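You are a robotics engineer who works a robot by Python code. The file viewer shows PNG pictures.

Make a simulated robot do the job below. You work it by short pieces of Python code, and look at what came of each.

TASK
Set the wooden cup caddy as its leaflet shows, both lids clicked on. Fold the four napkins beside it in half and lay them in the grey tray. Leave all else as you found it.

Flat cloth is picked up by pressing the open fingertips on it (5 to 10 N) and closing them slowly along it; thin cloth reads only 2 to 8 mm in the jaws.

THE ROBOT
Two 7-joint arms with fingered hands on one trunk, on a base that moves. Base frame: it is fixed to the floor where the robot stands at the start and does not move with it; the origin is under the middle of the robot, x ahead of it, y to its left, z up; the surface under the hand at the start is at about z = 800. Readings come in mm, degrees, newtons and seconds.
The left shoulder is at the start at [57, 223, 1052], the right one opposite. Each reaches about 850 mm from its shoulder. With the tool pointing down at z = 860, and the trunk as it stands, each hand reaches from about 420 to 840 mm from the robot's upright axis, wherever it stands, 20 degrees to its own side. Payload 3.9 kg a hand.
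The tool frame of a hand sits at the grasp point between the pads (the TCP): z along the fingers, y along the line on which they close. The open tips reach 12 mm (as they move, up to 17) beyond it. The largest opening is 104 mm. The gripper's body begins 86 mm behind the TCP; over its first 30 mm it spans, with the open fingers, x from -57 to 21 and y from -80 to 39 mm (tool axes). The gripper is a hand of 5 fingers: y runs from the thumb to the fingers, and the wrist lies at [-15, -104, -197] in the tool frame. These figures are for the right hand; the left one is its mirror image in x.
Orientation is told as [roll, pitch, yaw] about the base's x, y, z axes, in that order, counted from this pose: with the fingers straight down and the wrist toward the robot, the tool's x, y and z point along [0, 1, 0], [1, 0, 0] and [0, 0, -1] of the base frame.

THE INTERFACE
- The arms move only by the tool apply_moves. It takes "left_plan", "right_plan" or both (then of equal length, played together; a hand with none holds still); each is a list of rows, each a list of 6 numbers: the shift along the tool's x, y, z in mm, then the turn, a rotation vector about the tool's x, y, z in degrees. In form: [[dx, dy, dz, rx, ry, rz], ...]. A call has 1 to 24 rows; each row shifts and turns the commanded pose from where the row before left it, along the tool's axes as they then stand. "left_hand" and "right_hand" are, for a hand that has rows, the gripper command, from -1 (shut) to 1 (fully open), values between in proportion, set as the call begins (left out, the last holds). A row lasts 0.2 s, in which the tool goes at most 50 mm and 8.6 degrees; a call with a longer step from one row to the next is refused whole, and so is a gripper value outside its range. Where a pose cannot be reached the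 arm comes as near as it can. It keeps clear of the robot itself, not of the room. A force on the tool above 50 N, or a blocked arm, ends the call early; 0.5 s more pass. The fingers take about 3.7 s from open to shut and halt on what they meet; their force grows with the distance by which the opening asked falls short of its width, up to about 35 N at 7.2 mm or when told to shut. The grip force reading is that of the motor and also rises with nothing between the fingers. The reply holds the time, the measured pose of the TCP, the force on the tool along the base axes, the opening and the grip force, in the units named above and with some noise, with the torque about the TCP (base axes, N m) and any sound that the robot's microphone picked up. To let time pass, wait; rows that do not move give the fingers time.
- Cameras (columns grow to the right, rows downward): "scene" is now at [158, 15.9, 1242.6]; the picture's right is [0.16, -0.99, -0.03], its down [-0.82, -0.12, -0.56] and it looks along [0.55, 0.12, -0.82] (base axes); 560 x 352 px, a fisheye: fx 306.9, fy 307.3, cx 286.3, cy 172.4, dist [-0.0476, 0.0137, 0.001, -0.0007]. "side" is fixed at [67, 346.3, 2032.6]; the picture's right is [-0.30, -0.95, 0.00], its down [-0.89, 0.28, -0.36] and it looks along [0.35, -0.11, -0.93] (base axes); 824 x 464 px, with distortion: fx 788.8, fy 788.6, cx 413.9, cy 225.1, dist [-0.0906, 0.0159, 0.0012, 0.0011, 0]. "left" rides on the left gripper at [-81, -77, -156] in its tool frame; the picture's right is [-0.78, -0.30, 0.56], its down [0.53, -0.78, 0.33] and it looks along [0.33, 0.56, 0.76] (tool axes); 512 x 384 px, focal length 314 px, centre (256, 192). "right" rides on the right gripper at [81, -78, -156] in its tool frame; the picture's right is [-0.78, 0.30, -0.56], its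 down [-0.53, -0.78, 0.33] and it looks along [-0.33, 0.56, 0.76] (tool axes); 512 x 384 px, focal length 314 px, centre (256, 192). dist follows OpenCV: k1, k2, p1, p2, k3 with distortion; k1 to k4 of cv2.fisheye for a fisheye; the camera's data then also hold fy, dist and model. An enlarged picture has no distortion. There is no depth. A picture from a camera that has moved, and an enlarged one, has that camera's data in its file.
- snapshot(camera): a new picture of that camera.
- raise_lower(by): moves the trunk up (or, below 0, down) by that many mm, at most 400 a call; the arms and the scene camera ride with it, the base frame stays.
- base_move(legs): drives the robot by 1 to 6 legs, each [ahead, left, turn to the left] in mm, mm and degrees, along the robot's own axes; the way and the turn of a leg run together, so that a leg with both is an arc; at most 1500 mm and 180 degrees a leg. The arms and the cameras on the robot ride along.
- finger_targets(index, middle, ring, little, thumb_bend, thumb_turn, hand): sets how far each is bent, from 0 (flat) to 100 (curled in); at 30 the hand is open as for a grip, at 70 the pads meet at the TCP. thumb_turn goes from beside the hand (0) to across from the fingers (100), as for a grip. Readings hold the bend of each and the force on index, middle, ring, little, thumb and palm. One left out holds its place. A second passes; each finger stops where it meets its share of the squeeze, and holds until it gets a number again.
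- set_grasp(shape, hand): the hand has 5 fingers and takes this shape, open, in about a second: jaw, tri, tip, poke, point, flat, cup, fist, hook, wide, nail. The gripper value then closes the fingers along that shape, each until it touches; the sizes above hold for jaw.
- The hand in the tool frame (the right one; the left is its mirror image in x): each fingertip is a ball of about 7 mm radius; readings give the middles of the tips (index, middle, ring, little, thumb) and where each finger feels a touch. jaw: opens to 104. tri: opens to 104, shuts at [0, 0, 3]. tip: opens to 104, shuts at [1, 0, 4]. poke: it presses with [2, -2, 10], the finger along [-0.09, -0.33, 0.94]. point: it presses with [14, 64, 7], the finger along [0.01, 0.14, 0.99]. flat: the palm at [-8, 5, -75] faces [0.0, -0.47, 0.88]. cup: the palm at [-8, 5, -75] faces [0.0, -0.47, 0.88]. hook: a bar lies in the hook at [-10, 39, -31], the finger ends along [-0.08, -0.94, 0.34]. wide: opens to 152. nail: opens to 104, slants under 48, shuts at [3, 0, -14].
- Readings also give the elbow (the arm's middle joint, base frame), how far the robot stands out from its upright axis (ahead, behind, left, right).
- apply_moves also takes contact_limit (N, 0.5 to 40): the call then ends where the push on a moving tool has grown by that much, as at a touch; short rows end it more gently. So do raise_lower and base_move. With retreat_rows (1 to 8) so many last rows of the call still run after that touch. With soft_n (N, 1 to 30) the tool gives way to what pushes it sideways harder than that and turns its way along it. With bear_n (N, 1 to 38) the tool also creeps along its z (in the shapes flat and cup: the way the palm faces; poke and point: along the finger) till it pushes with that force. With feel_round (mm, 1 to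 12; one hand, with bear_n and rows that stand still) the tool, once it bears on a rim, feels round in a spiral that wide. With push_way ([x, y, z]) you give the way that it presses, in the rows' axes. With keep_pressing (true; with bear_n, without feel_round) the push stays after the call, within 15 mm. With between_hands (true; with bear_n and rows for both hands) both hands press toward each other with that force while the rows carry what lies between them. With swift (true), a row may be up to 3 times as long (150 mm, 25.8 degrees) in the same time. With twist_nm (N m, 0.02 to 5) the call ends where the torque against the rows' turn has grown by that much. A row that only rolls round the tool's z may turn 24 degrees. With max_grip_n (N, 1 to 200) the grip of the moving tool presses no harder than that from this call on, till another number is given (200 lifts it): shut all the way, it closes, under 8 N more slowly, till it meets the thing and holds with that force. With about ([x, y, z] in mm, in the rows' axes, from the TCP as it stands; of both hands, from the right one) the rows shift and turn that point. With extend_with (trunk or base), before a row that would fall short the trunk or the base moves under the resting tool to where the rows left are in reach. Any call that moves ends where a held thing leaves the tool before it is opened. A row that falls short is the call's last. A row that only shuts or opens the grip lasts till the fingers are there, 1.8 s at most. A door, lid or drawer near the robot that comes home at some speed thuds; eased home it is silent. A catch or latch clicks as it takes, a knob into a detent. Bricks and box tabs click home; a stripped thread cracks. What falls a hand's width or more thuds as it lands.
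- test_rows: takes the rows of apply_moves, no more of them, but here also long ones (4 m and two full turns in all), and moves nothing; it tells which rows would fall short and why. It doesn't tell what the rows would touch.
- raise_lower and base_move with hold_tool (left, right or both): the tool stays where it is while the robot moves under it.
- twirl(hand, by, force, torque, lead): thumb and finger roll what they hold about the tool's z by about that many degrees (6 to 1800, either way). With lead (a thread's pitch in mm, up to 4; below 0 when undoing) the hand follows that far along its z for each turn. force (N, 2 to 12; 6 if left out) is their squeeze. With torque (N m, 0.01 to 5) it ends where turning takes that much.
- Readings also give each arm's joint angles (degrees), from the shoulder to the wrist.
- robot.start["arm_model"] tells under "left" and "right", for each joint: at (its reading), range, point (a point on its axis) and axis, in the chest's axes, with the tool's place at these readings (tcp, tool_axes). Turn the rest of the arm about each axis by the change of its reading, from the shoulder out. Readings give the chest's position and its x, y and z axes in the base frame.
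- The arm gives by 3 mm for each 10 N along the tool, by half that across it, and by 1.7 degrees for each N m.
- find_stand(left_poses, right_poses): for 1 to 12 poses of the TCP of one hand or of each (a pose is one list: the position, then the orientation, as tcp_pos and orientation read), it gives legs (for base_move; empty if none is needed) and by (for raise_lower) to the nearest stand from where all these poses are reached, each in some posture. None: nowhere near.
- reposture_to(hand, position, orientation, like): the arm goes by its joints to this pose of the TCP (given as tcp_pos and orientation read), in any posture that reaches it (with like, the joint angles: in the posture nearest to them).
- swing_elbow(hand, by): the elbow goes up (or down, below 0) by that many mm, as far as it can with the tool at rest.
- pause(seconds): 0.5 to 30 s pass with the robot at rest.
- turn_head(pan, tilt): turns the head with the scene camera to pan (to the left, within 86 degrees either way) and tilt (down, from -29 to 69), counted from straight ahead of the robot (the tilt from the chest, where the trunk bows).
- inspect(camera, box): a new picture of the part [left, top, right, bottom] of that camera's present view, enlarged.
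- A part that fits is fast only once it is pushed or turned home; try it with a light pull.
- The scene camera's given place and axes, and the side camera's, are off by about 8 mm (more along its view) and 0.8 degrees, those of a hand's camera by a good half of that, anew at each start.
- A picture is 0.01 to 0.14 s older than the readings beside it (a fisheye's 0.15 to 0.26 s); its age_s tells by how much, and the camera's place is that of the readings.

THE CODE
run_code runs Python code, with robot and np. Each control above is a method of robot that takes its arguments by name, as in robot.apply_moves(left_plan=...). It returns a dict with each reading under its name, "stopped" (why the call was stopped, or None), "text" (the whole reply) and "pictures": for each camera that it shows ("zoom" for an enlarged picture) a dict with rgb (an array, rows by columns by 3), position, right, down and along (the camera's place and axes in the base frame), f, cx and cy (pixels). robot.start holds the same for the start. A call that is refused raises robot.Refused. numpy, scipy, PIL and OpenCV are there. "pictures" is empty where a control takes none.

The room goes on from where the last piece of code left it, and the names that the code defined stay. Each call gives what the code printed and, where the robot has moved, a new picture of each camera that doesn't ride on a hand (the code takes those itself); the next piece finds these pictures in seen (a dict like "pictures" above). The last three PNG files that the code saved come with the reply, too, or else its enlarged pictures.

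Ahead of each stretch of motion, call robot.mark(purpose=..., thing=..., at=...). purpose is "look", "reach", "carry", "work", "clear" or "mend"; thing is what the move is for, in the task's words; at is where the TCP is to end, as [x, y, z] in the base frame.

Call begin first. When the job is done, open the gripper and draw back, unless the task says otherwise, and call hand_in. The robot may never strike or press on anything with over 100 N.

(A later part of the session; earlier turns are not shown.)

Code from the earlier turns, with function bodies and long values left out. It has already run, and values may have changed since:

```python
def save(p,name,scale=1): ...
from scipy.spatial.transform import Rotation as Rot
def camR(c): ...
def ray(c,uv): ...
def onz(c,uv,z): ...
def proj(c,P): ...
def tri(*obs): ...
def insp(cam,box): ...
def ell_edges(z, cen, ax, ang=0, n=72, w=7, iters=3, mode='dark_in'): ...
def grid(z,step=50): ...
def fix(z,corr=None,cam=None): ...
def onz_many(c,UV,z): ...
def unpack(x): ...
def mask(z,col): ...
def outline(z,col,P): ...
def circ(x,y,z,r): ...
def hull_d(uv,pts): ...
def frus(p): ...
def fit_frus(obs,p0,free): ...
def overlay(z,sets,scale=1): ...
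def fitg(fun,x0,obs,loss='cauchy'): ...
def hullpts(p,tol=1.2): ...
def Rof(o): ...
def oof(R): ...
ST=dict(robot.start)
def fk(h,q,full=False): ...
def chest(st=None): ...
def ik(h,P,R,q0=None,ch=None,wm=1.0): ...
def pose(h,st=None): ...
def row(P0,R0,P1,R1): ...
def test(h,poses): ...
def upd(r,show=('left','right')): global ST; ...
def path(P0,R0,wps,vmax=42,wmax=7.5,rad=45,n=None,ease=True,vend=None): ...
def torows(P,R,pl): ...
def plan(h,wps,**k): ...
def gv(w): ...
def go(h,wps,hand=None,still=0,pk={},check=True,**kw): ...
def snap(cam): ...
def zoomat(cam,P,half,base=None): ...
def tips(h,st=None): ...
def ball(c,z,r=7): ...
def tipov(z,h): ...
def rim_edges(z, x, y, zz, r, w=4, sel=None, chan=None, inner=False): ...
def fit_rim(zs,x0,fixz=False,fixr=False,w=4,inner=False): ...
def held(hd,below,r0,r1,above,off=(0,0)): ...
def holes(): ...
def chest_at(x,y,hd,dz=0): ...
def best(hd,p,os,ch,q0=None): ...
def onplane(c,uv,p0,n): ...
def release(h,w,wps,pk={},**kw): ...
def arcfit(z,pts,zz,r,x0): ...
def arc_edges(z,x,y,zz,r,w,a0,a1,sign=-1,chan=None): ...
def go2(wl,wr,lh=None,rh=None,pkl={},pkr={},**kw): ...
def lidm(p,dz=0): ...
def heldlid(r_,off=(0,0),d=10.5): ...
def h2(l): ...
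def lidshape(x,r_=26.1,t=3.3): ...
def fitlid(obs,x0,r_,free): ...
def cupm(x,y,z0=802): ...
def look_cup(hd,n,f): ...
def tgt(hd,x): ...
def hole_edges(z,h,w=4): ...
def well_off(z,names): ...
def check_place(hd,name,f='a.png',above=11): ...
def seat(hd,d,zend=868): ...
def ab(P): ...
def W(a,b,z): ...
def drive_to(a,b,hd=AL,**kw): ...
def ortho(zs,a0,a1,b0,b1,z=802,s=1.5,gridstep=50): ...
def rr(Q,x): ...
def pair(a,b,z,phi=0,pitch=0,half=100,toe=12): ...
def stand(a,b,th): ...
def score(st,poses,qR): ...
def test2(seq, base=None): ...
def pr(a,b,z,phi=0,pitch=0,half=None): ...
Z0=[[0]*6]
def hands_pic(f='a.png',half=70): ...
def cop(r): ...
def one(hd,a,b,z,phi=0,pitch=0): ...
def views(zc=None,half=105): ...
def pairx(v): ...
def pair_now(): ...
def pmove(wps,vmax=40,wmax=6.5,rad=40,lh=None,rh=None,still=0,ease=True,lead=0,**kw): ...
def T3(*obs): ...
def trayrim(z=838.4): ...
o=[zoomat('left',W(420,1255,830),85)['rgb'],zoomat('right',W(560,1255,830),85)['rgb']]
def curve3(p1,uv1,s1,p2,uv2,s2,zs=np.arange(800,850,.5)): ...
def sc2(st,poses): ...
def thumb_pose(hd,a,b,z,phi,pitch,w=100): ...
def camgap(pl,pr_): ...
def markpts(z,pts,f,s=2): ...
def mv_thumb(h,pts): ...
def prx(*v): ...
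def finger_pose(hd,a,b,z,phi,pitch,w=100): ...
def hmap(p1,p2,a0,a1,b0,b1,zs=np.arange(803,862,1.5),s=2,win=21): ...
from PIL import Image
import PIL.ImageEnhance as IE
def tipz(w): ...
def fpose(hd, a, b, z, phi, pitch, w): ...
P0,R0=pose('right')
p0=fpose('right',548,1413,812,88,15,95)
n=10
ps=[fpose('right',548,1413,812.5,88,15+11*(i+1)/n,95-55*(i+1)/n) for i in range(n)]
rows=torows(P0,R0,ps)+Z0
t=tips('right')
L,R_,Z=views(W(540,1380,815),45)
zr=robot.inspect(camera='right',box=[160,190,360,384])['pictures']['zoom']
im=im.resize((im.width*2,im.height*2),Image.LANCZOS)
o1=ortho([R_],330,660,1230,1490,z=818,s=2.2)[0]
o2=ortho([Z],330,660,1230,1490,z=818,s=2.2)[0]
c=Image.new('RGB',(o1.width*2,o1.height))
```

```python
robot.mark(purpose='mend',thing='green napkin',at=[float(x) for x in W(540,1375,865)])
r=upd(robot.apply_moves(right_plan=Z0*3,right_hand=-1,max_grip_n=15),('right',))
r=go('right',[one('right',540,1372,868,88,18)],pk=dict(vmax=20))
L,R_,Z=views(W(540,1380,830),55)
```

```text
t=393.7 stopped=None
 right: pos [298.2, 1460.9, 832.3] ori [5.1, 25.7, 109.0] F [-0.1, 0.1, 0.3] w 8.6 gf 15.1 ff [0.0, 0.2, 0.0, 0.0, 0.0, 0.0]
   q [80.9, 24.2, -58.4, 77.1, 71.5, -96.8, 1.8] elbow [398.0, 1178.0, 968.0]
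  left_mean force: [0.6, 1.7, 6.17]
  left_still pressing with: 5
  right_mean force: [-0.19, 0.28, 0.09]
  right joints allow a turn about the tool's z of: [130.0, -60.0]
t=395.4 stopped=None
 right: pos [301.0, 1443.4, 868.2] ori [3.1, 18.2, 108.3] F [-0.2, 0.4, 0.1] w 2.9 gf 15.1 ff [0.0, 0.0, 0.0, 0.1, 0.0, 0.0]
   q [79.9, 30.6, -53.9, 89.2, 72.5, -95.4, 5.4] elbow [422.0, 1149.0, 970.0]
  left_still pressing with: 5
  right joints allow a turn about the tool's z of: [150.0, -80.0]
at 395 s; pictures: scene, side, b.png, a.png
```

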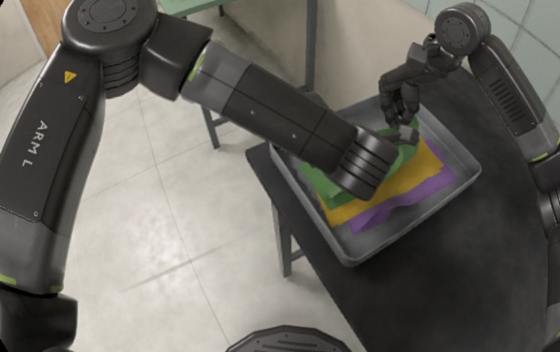

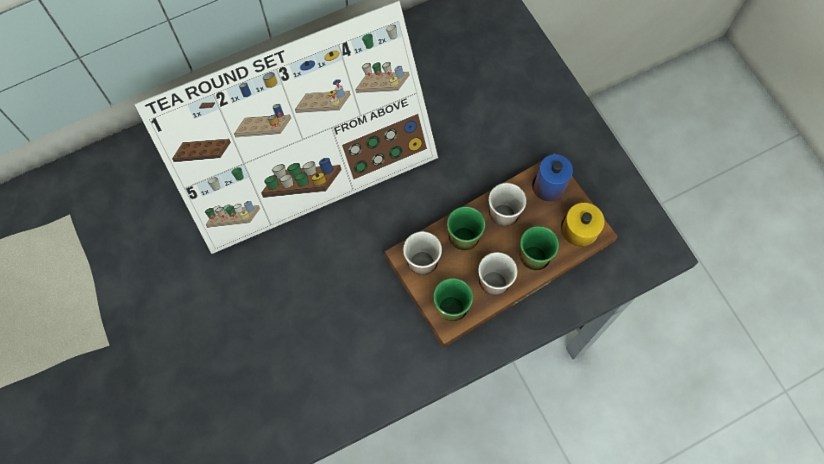

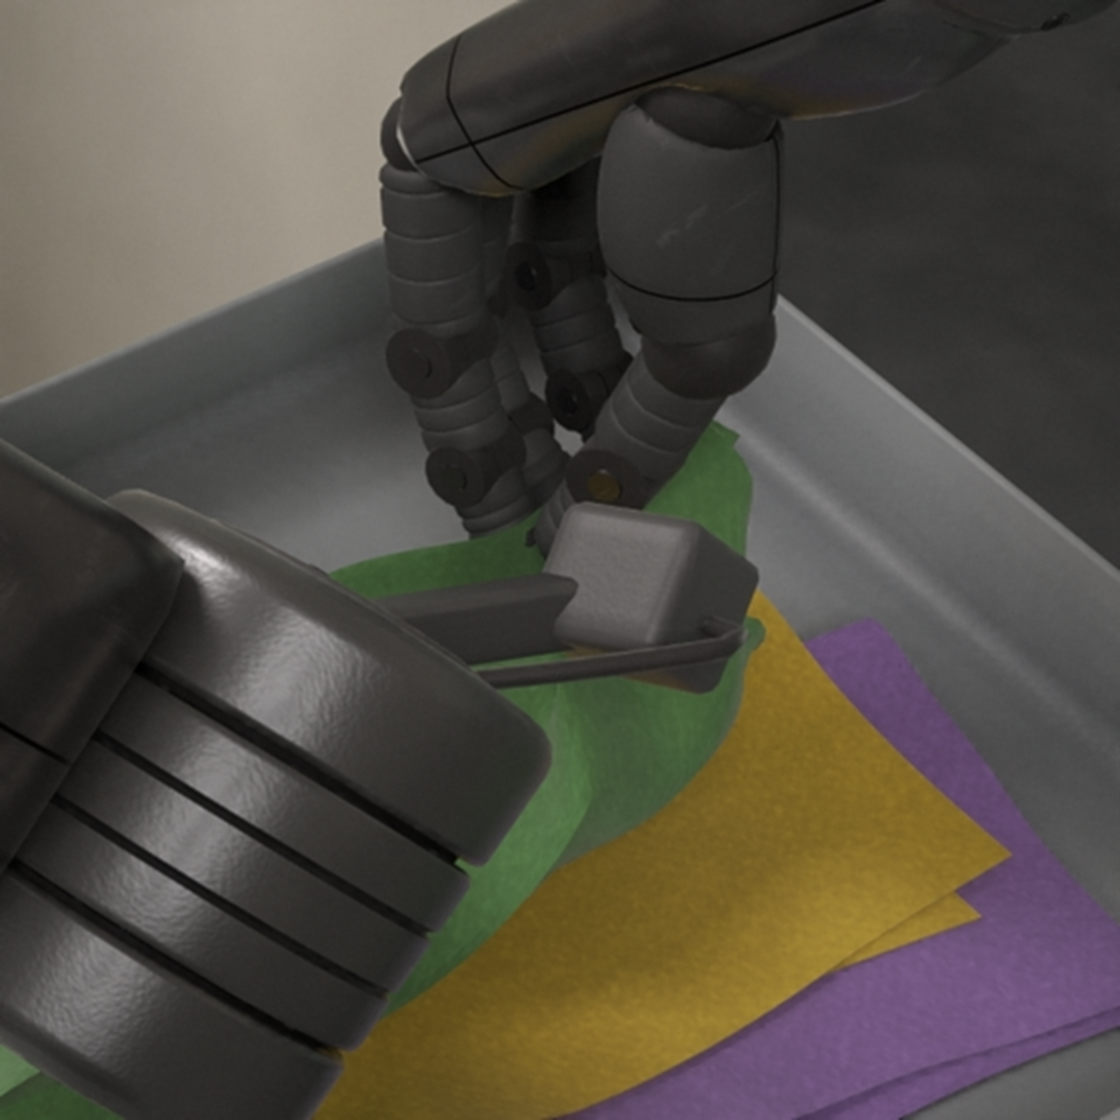

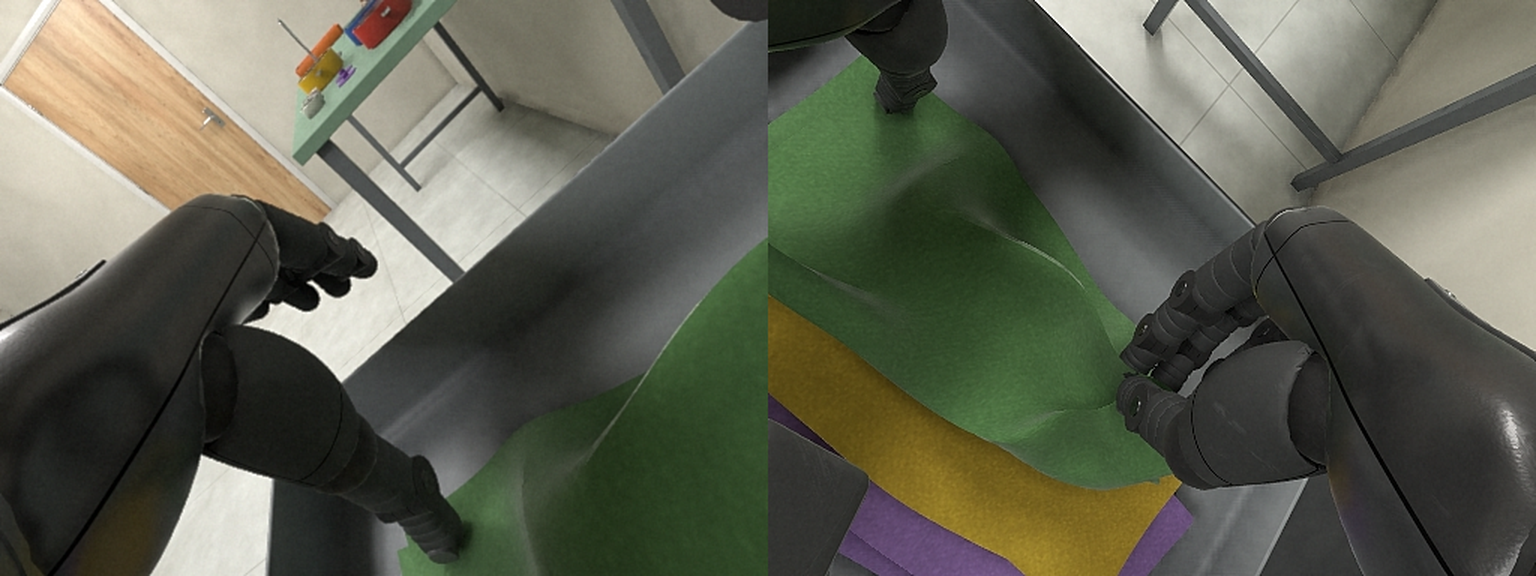

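```python
def camat(hd,ps):
    P,Rm=ps; s=1 if hd=='right' else -1
    pos=P+Rm@[81*s,-78,-156]
    rt=np.array([-0.78,0.30*s,-0.56*s]); dn=np.array([-0.53*s,-0.78,0.33]); al=np.array([-0.33*s,0.56,0.76])
    return dict(position=pos,right=Rm@rt,down=Rm@dn,along=Rm@al,f=314,cx=256,cy=192)
print('scene',ab(np.array(Z['position'])),Z['position'][2])
rp=one('right',528,1325,882,88,8)
for lp in [one('left',470,1425,880,10,10),one('left',480,1435,870,25,10),one('left',460,1440,870,40,0),one('left',450,1440,865,0,0)]:
    c=camat('left',lp)
    print(proj(c,[W(600,1390,807),W(560,1400,807),W(610,1420,807),W(528,1340,860)]).round().tolist(),camgap(lp,rp))
    print(test2([{'left':lp,'right':rp}]))
```

```text
scene [ 194.1 1153.1] 1245.5
[[270.0, 112.0], [279.0, 150.0], [241.0, 123.0], [341.0, 110.0]] (array([ 421., 1349., 1049.]), array([ 459., 1259., 1049.]), np.float64(98.0))
every row is in reach
[[315.0, 100.0], [314.0, 146.0], [281.0, 105.0], [399.0, 127.0]] (array([ 452., 1349., 1039.]), array([ 459., 1259., 1049.]), np.float64(91.0))
every row is in reach
[[374.0, 93.0], [360.0, 139.0], [339.0, 92.0], [445.0, 127.0]] (array([ 434., 1331., 1026.]), array([ 459., 1259., 1049.]), np.float64(80.0))
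every row is in reach
[[261.0, 112.0], [272.0, 142.0], [236.0, 128.0], [316.0, 73.0]] (array([ 360., 1374., 1021.]), array([ 459., 1259., 1049.]), np.float64(154.0))
every row is in reach
at 395 s; pictures: scene, side
```

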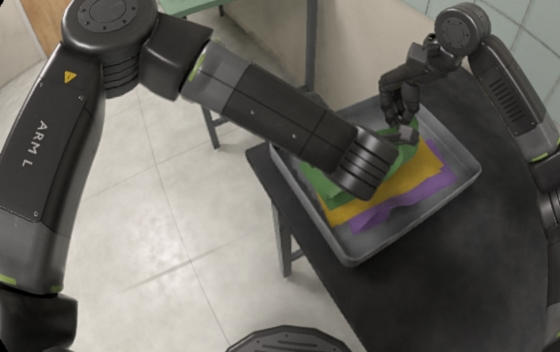

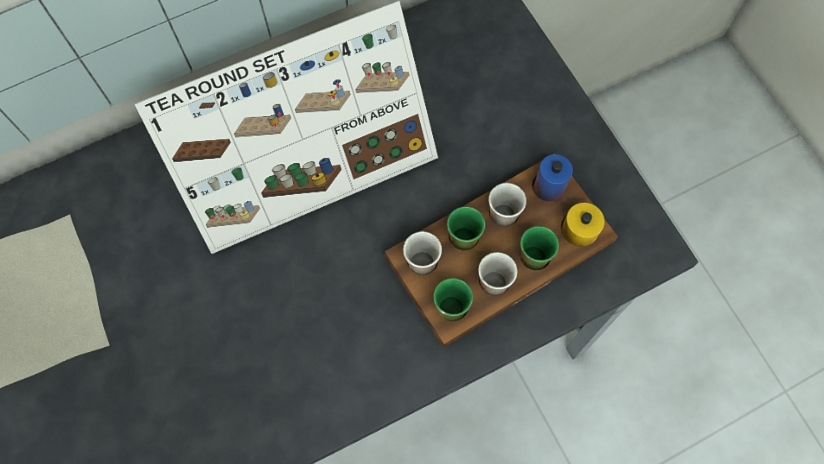

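```python
robot.mark(purpose='mend',thing='green napkin',at=[float(x) for x in W(528,1328,880)])
r=go('right',[one('right',528,1328,880,88,8)],pk=dict(vmax=20))
P0,R0=pose('left'); T=tips('left')[4]; off=R0.T@(T-P0)
n=9; ps=[]
for i in range(n):
    s=(i+1)/n; _,Rm=one('left',0,0,0,89-54*s,-25+5*s); ps.append((T-Rm@off,Rm))
rows=torows(P0,R0,ps); print(np.abs(np.array(rows)[:,3:]).max(), robot.test_rows(left_plan=rows)['text'][:200])
print([camgap(p,pose('right'))[2] for p in ps])
robot.mark(purpose='look',thing='green napkin',at=[float(x) for x in ps[-1][0]])
r=upd(robot.apply_moves(left_plan=rows,bear_n=4,keep_pressing=True),('left',))
t=tips('left'); print(np.c_[ab(t),t[:,2]].round())
L,R_,Z=views(W(520,1380,830),70)
```

```text
t=396.9 stopped=None
 right: pos [296.8, 1397.7, 880.0] ori [1.4, 7.9, 107.9] F [-0.5, 0.8, 0.2] w 2.9 gf 15.0 ff [0.0, 0.0, 0.0, 0.0, 0.0, 0.0]
   q [72.8, 41.8, -47.7, 108.3, 72.9, -89.0, 10.4] elbow [450.0, 1084.0, 954.0]
  left_still pressing with: 5
  right joints allow a turn about the tool's z of: [180.0, -170.0]
6.6241377582449825 every row is in reach
left fingertips at the last pose, as now bent (base frame): [[234.0, 1515.0, 845.0], [225.0, 1529.0, 846.0], [216.0, 1543.0, 850.0], [201.0, 1549.0, 868.0], [141.0, 1459.0, 809.0
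[np.float64(117.0), np.float64(115.0), np.float64(116.0), np.float64(118.0), np.float64(121.0), np.float64(126.0), np.float64(132.0), np.float64(139.0), np.float64(146.0)]
t=399.1 stopped=None
 left: pos [186.0, 1489.5, 833.1] ori [4.1, -19.5, 34.0] F [1.5, 1.8, 3.5] w 98.6 gf 0.1 ff [0.0, 0.0, 0.0, 0.0, 0.1, 0.1]
   q [118.2, 21.2, -124.7, 116.1, 24.7, -52.3, 102.5] elbow [-194.0, 1488.0, 1145.0]
  left_still pressing with: 4
  left joints allow a turn about the tool's z of: [210.0, -110.0]
[[ 486. 1454.  848.]
 [ 480. 1470.  849.]
 [ 472. 1485.  853.]
 [ 459. 1493.  872.]
 [ 385. 1413.  812.]]
at 399 s; pictures: scene, side, b.png, a.png
```

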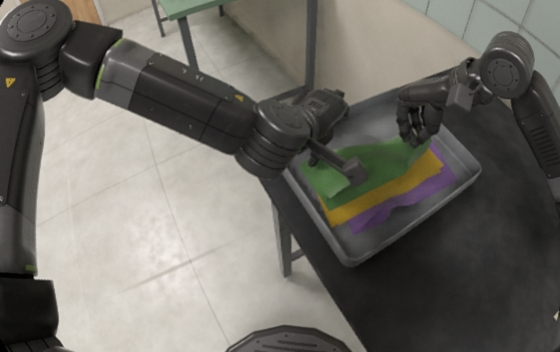

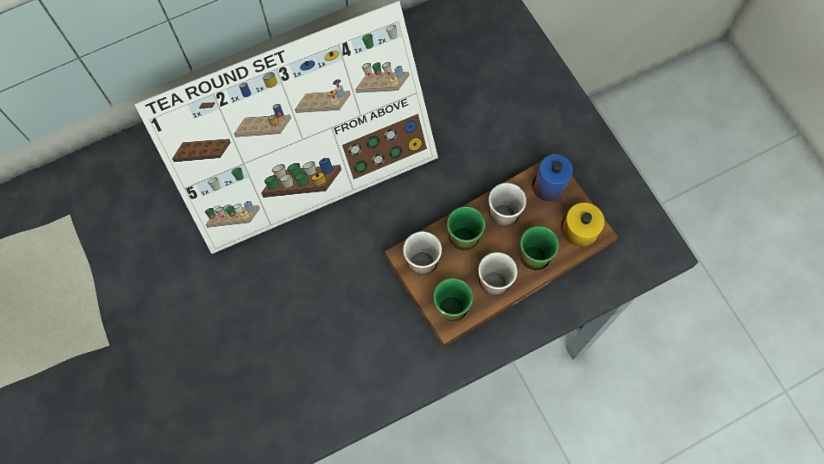

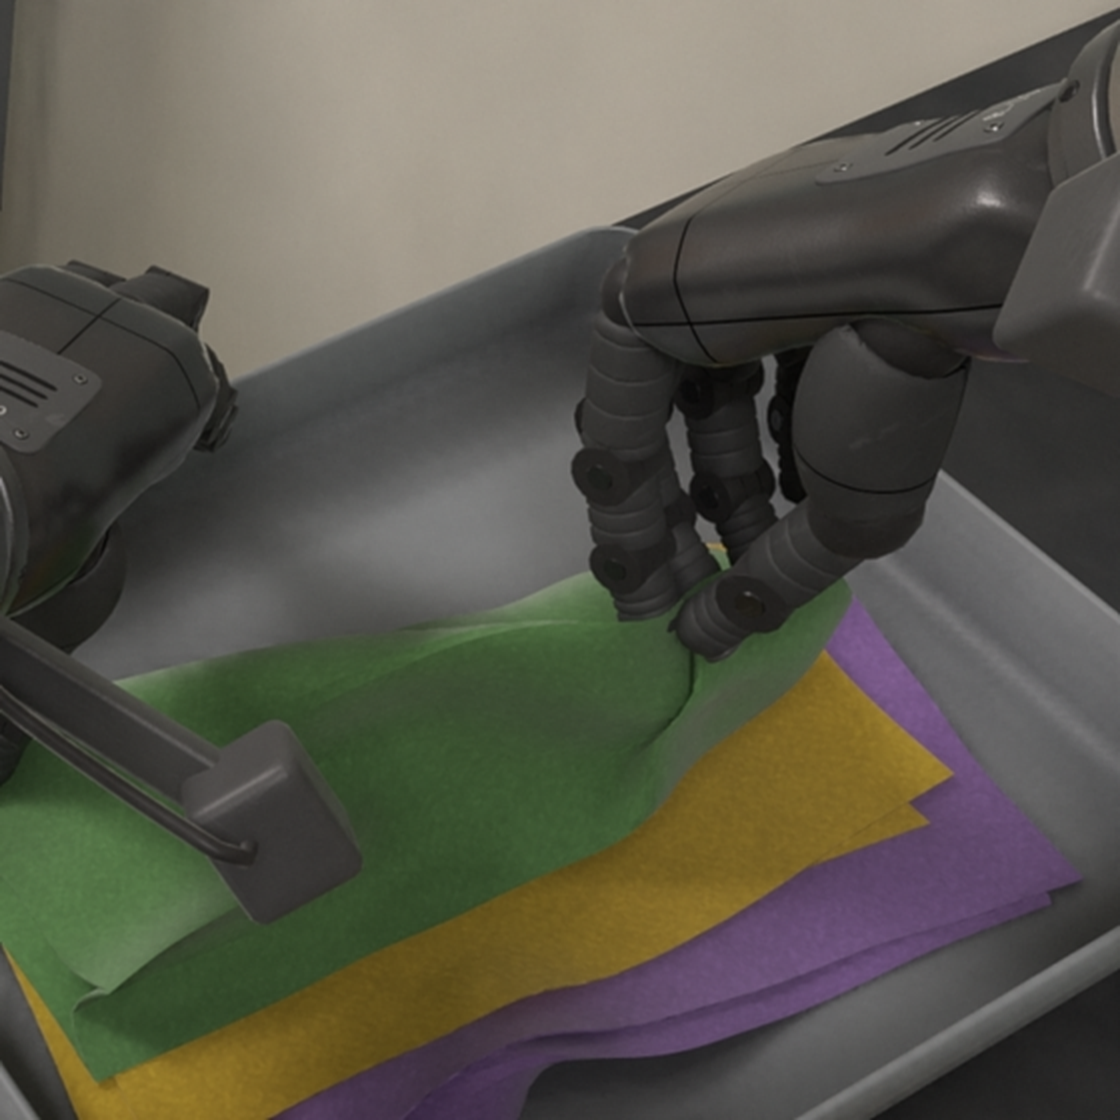

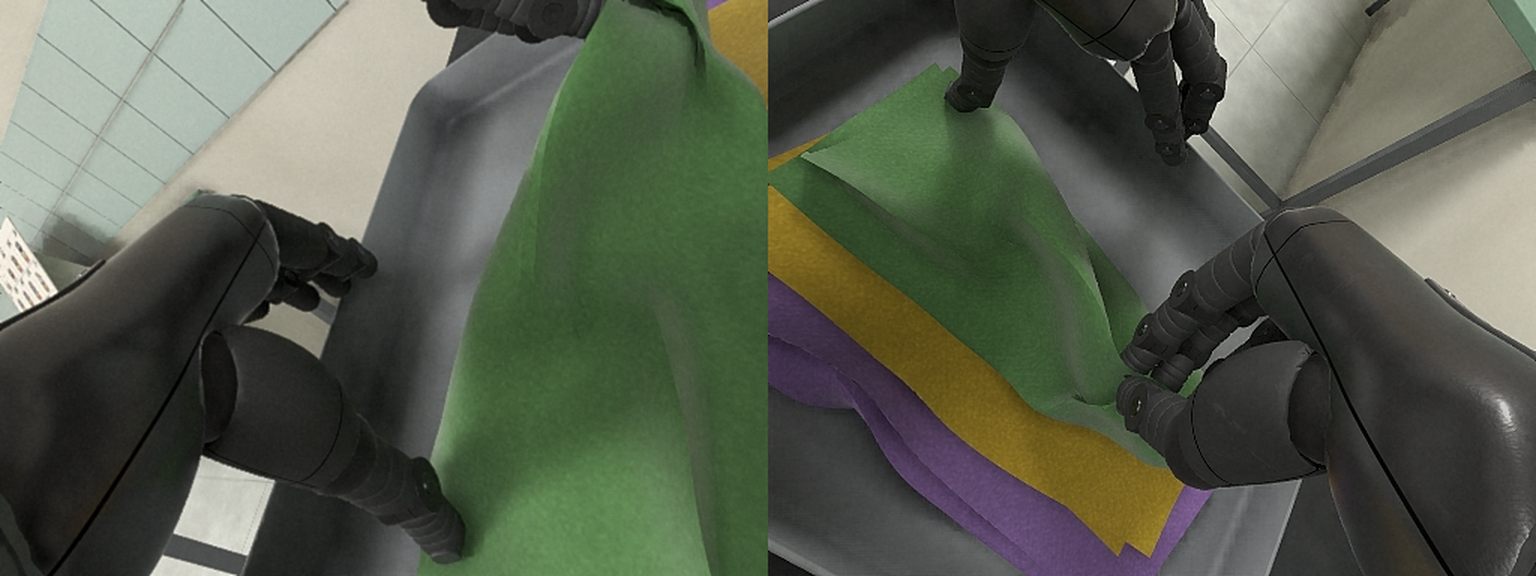

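```python
Z2=zoomat('scene',W(540,1370,830),40); 
o1=ortho([L],330,660,1230,1490,z=808,s=1.9)[0]; o2=ortho([Z],330,660,1230,1490,z=808,s=1.9)[0]; o3=ortho([R_],330,660,1230,1490,z=808,s=1.9)[0]
c=Image.new('RGB',(o1.width*3,o1.height)); c.paste(o1,(0,0)); c.paste(o2,(o1.width,0)); c.paste(o3,(2*o1.width,0)); IE.Brightness(c).enhance(1.4).save('c.png')
IE.Brightness(Image.fromarray(Z2['rgb']).resize((1120,1120),Image.LANCZOS)).enhance(1.5).save('b.png')
zr=robot.inspect(camera='right',box=[130,110,370,290])['pictures']['zoom']
zl=robot.inspect(camera='left',box=[272,0,512,180])['pictures']['zoom']
IE.Brightness(Image.fromarray(np.hstack([zl['rgb'],zr['rgb']])).resize((1536,576),Image.LANCZOS)).enhance(1.6).save('a.png')
```

```text
at 399 s; pictures: c.png, b.png, a.png
```

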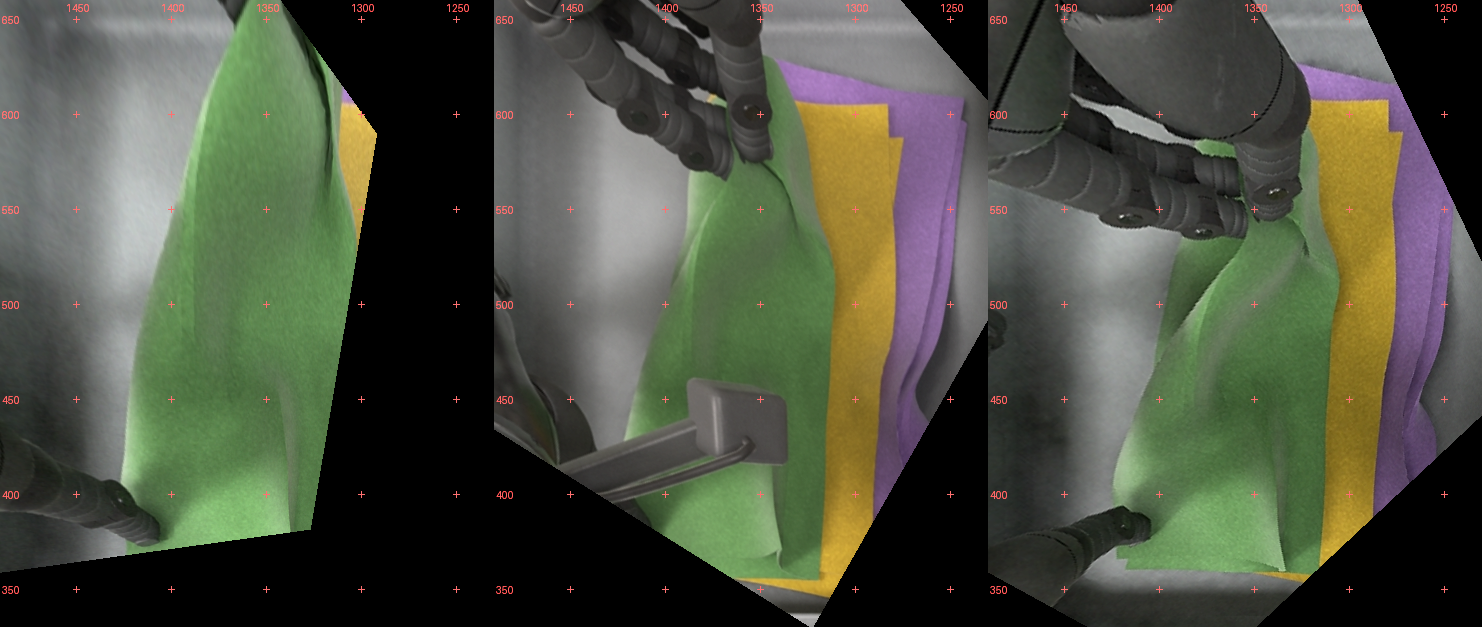

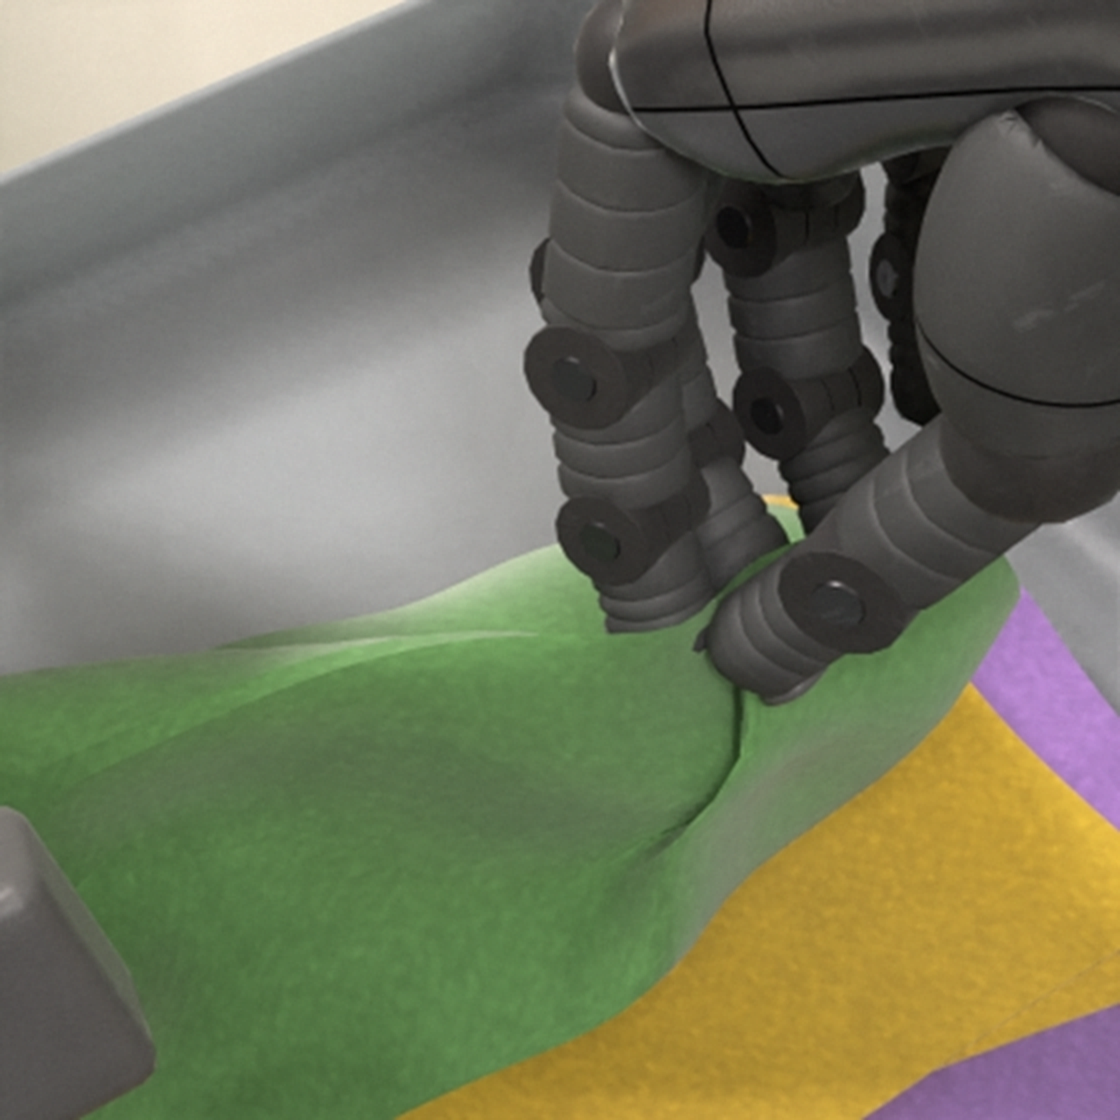

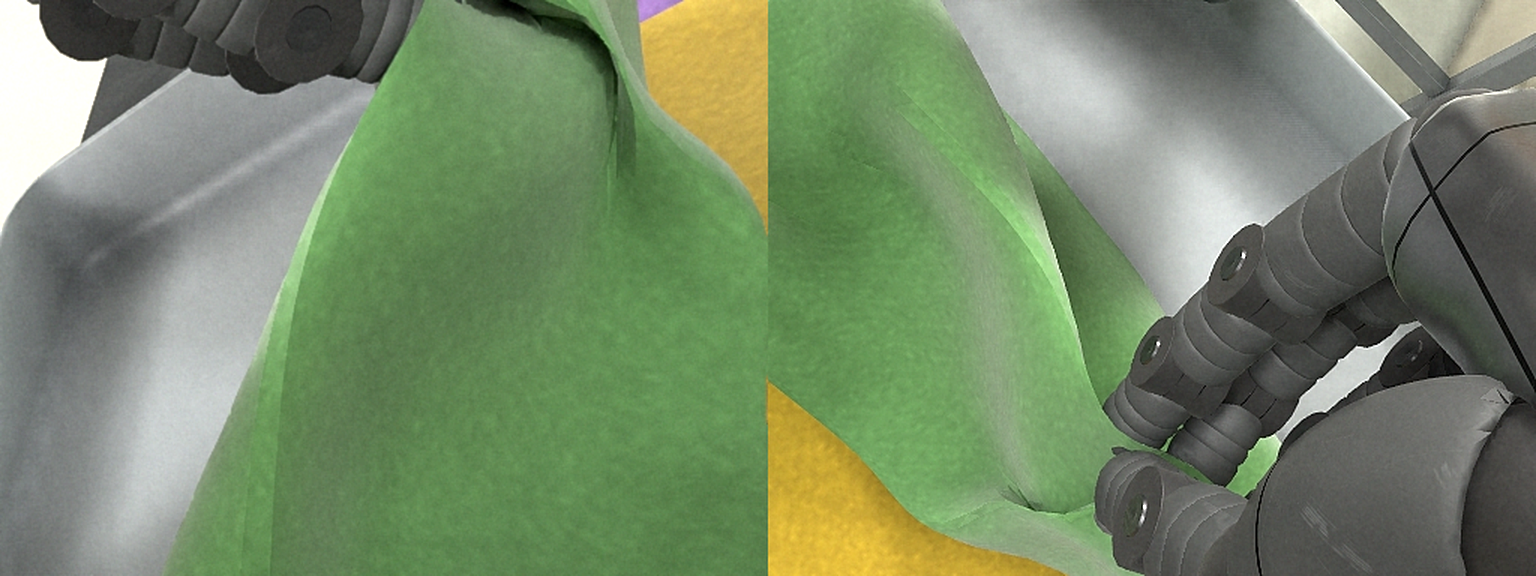

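```python
Lp,Rp_,Zp=L,R_,Z2
robot.mark(purpose='mend',thing='green napkin',at=[float(x) for x in W(520,1338,910)])
r=go('right',[one('right',520,1338,910,88,32)],pk=dict(vmax=20))
L,R_,Z=views(W(540,1370,850),45)
o1=ortho([L],330,660,1230,1490,z=808,s=1.9)[0]; o2=ortho([Z],330,660,1230,1490,z=808,s=1.9)[0]; o3=ortho([R_],330,660,1230,1490,z=808,s=1.9)[0]
c=Image.new('RGB',(o1.width*3,o1.height)); c.paste(o1,(0,0)); c.paste(o2,(o1.width,0)); c.paste(o3,(2*o1.width,0)); IE.Brightness(c).enhance(1.4).save('c.png')
```

```text
t=400.8 stopped=None
 right: pos [286.8, 1406.4, 910.4] ori [6.1, 31.0, 109.5] F [-0.4, 0.8, -0.1] w 2.9 gf 14.9 ff [0.0, 0.0, 0.0, 0.0, 0.0, 0.0]
   q [91.5, 29.6, -63.5, 86.4, 85.3, -105.1, 11.6] elbow [422.0, 1165.0, 1023.0]
  left_still pressing with: 4
  right joints allow a turn about the tool's z of: [130.0, -70.0]
at 401 s; pictures: scene, side, b.png, a.png, c.png
```

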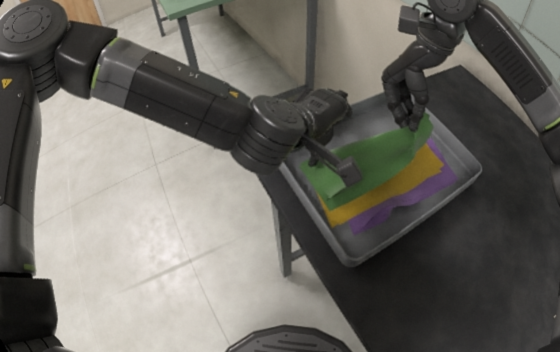

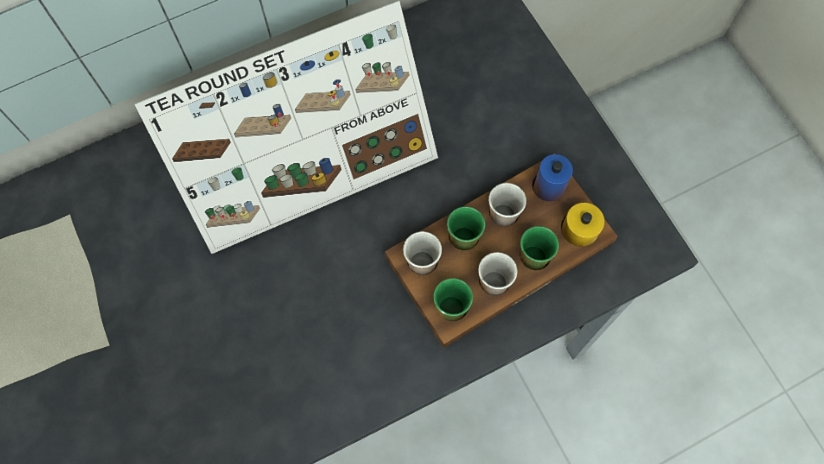

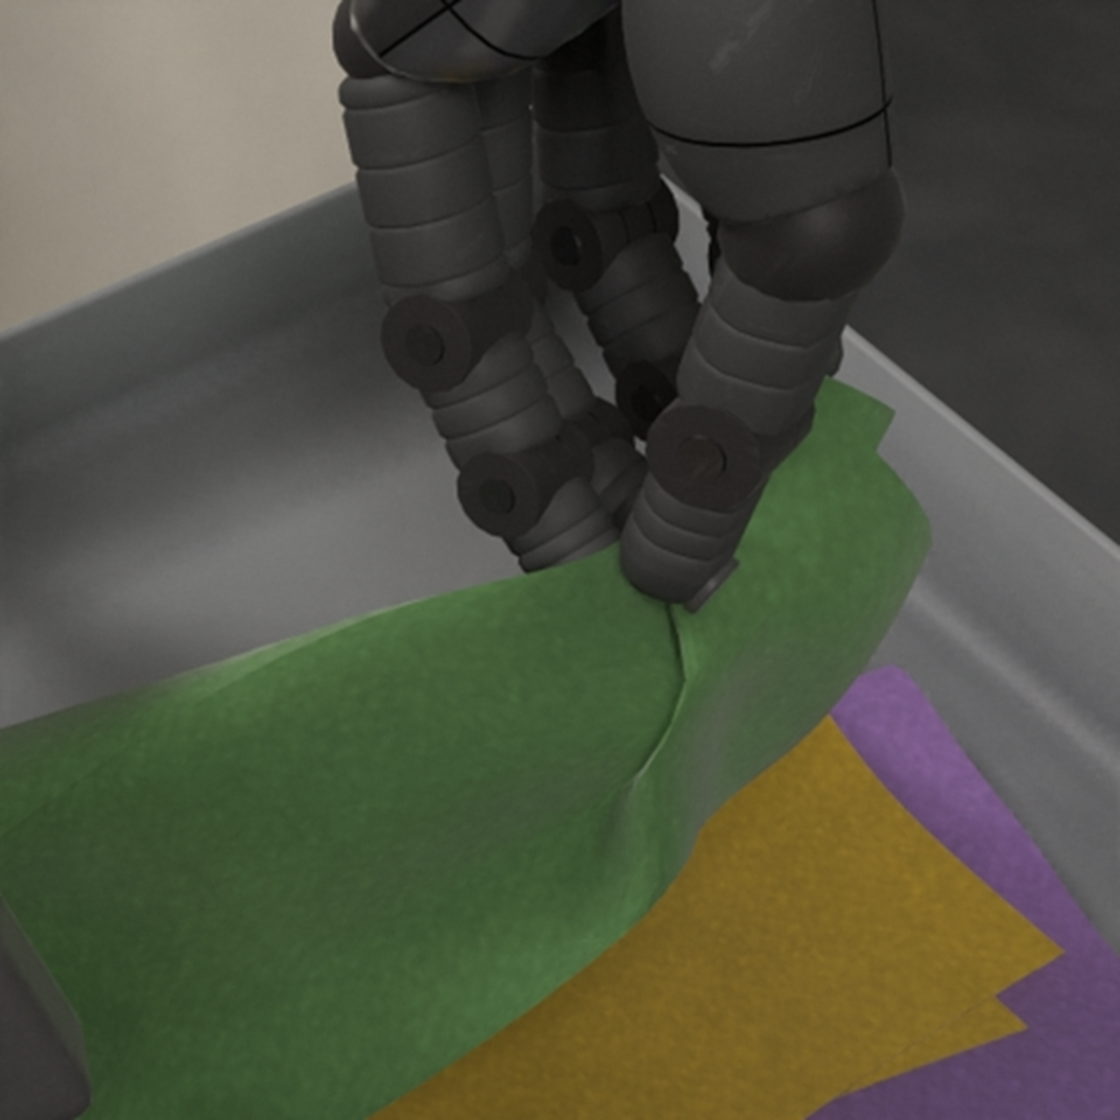

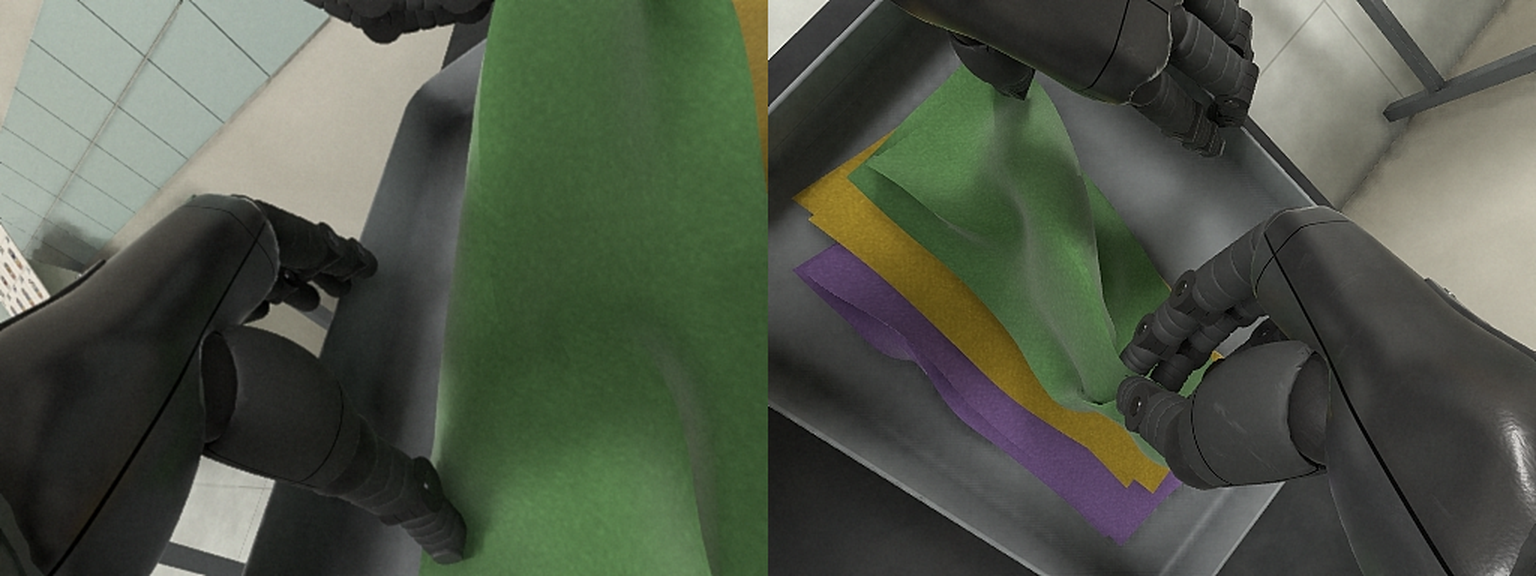

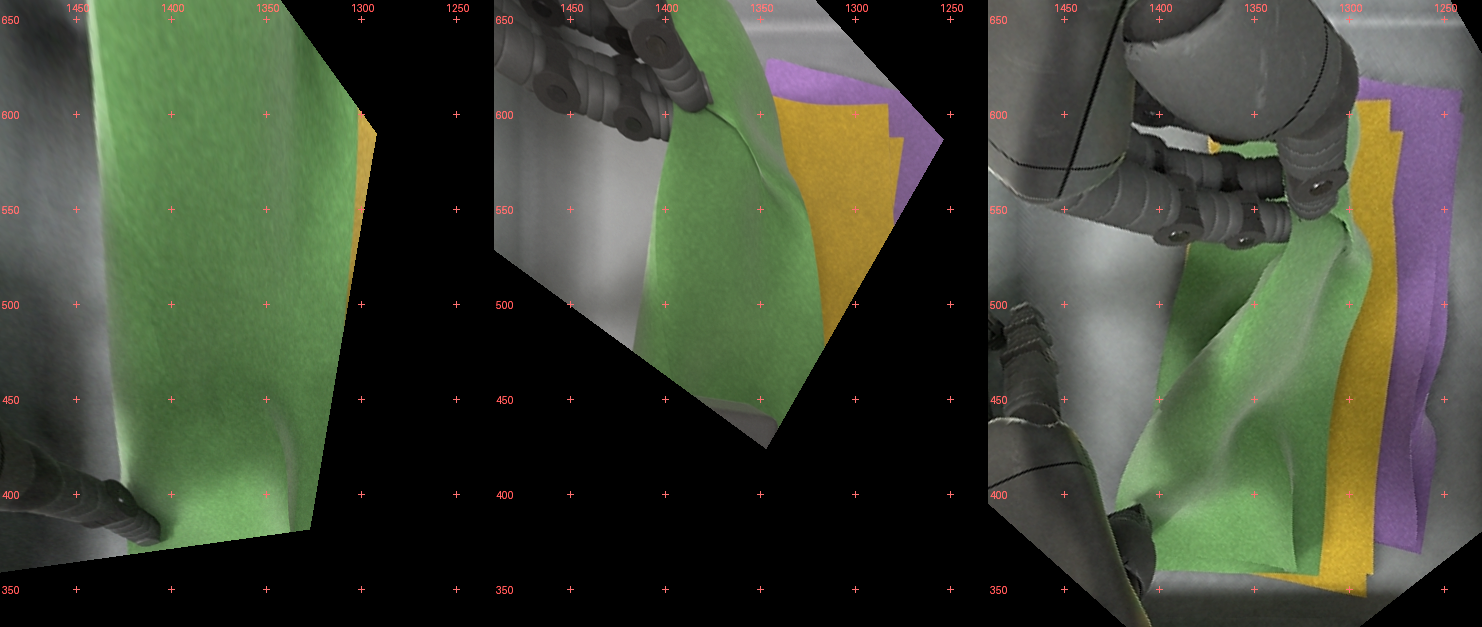

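```python
zr=robot.inspect(camera='right',box=[170,90,330,210])['pictures']['zoom']
zr2=robot.inspect(camera='right',box=[220,190,340,280])['pictures']['zoom']
IE.Brightness(Image.fromarray(np.hstack([zr['rgb'],zr2['rgb']])).resize((1600,600),Image.LANCZOS)).enhance(2.0).save('a.png')
o=ortho([zr,zr2],430,630,1300,1430,z=822,s=4.5,gridstep=25)[0]; IE.Brightness(o).enhance(1.8).save('b.png')
```

```text
Traceback (most recent call last):
  File "code174", line 4, in <module>
    o=ortho([zr,zr2],430,630,1300,1430,z=822,s=4.5,gridstep=25)[0]; IE.Brightness(o).enhance(1.8).save('b.png')
      ~~~~~^^^^^^^^^^^^^^^^^^^^^^^^^^^^^^^^^^^^^^^^^^^^^^^^^^^^
  File "code68", line 6, in ortho
    c=fix(zz); uv=proj(c,P); Hh,Wd=zz['rgb'].shape[:2]; ok=(uv[:,0]>0)&(uv[:,0]<Wd-1)&(uv[:,1]>0)&(uv[:,1]<Hh-1)&((P-c['position'])@c['along']>0)
  File "code8", line 5, in fix
    cam=cam or z['cam']; c=(corr or CORR)[cam]
               ~^^^^^^^
KeyError: 'cam'
at 401 s; pictures: a.png
```

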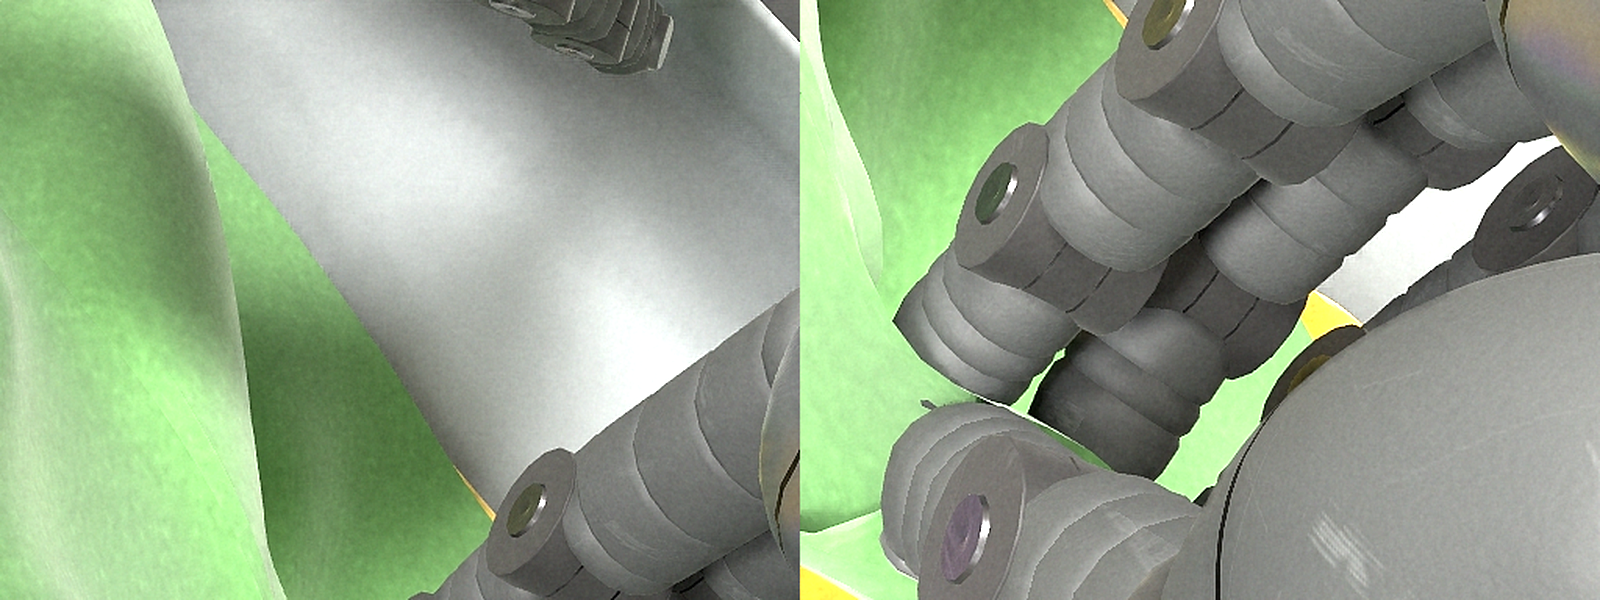

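```python
robot.mark(purpose='mend',thing='green napkin',at=[float(x) for x in W(542,1330,852)])
r=go('right',[one('right',530,1380,902,86,-8),one('right',537,1370,884,84,-15),one('right',542,1332,854,80,-15)],pk=dict(vmax=14,rad=12))
L,R_,Z=views(W(510,1350,840),60)
def tri_ortho(z=820,f='c.png',pics=None,a0=330,a1=660,b0=1220,b1=1490,s=1.9,br=1.3):
    os_=[ortho([p],a0,a1,b0,b1,z=z,s=s)[0] for p in (pics or [L,Z,R_])]
    c=Image.new('RGB',(os_[0].width*len(os_),os_[0].height))
    for i,o in enumerate(os_): c.paste(o,(i*o.width,0))
    IE.Brightness(c).enhance(br).save(f)
tri_ortho()
```

```text
t=403.9 stopped=None
 right: pos [311.4, 1404.2, 854.0] ori [-2.6, -14.7, 99.7] F [-0.6, 1.0, 0.2] w 2.2 gf 15.1 ff [0.0, 0.0, 0.0, 0.0, 0.0, 0.0]
   q [61.3, 57.2, -51.0, 122.6, 55.3, -57.2, 22.7] elbow [469.0, 990.0, 947.0]
  left_still pressing with: 4
  right joints allow a turn about the tool's z of: [130.0, -200.0]
at 404 s; pictures: scene, side, b.png, a.png, c.png
```

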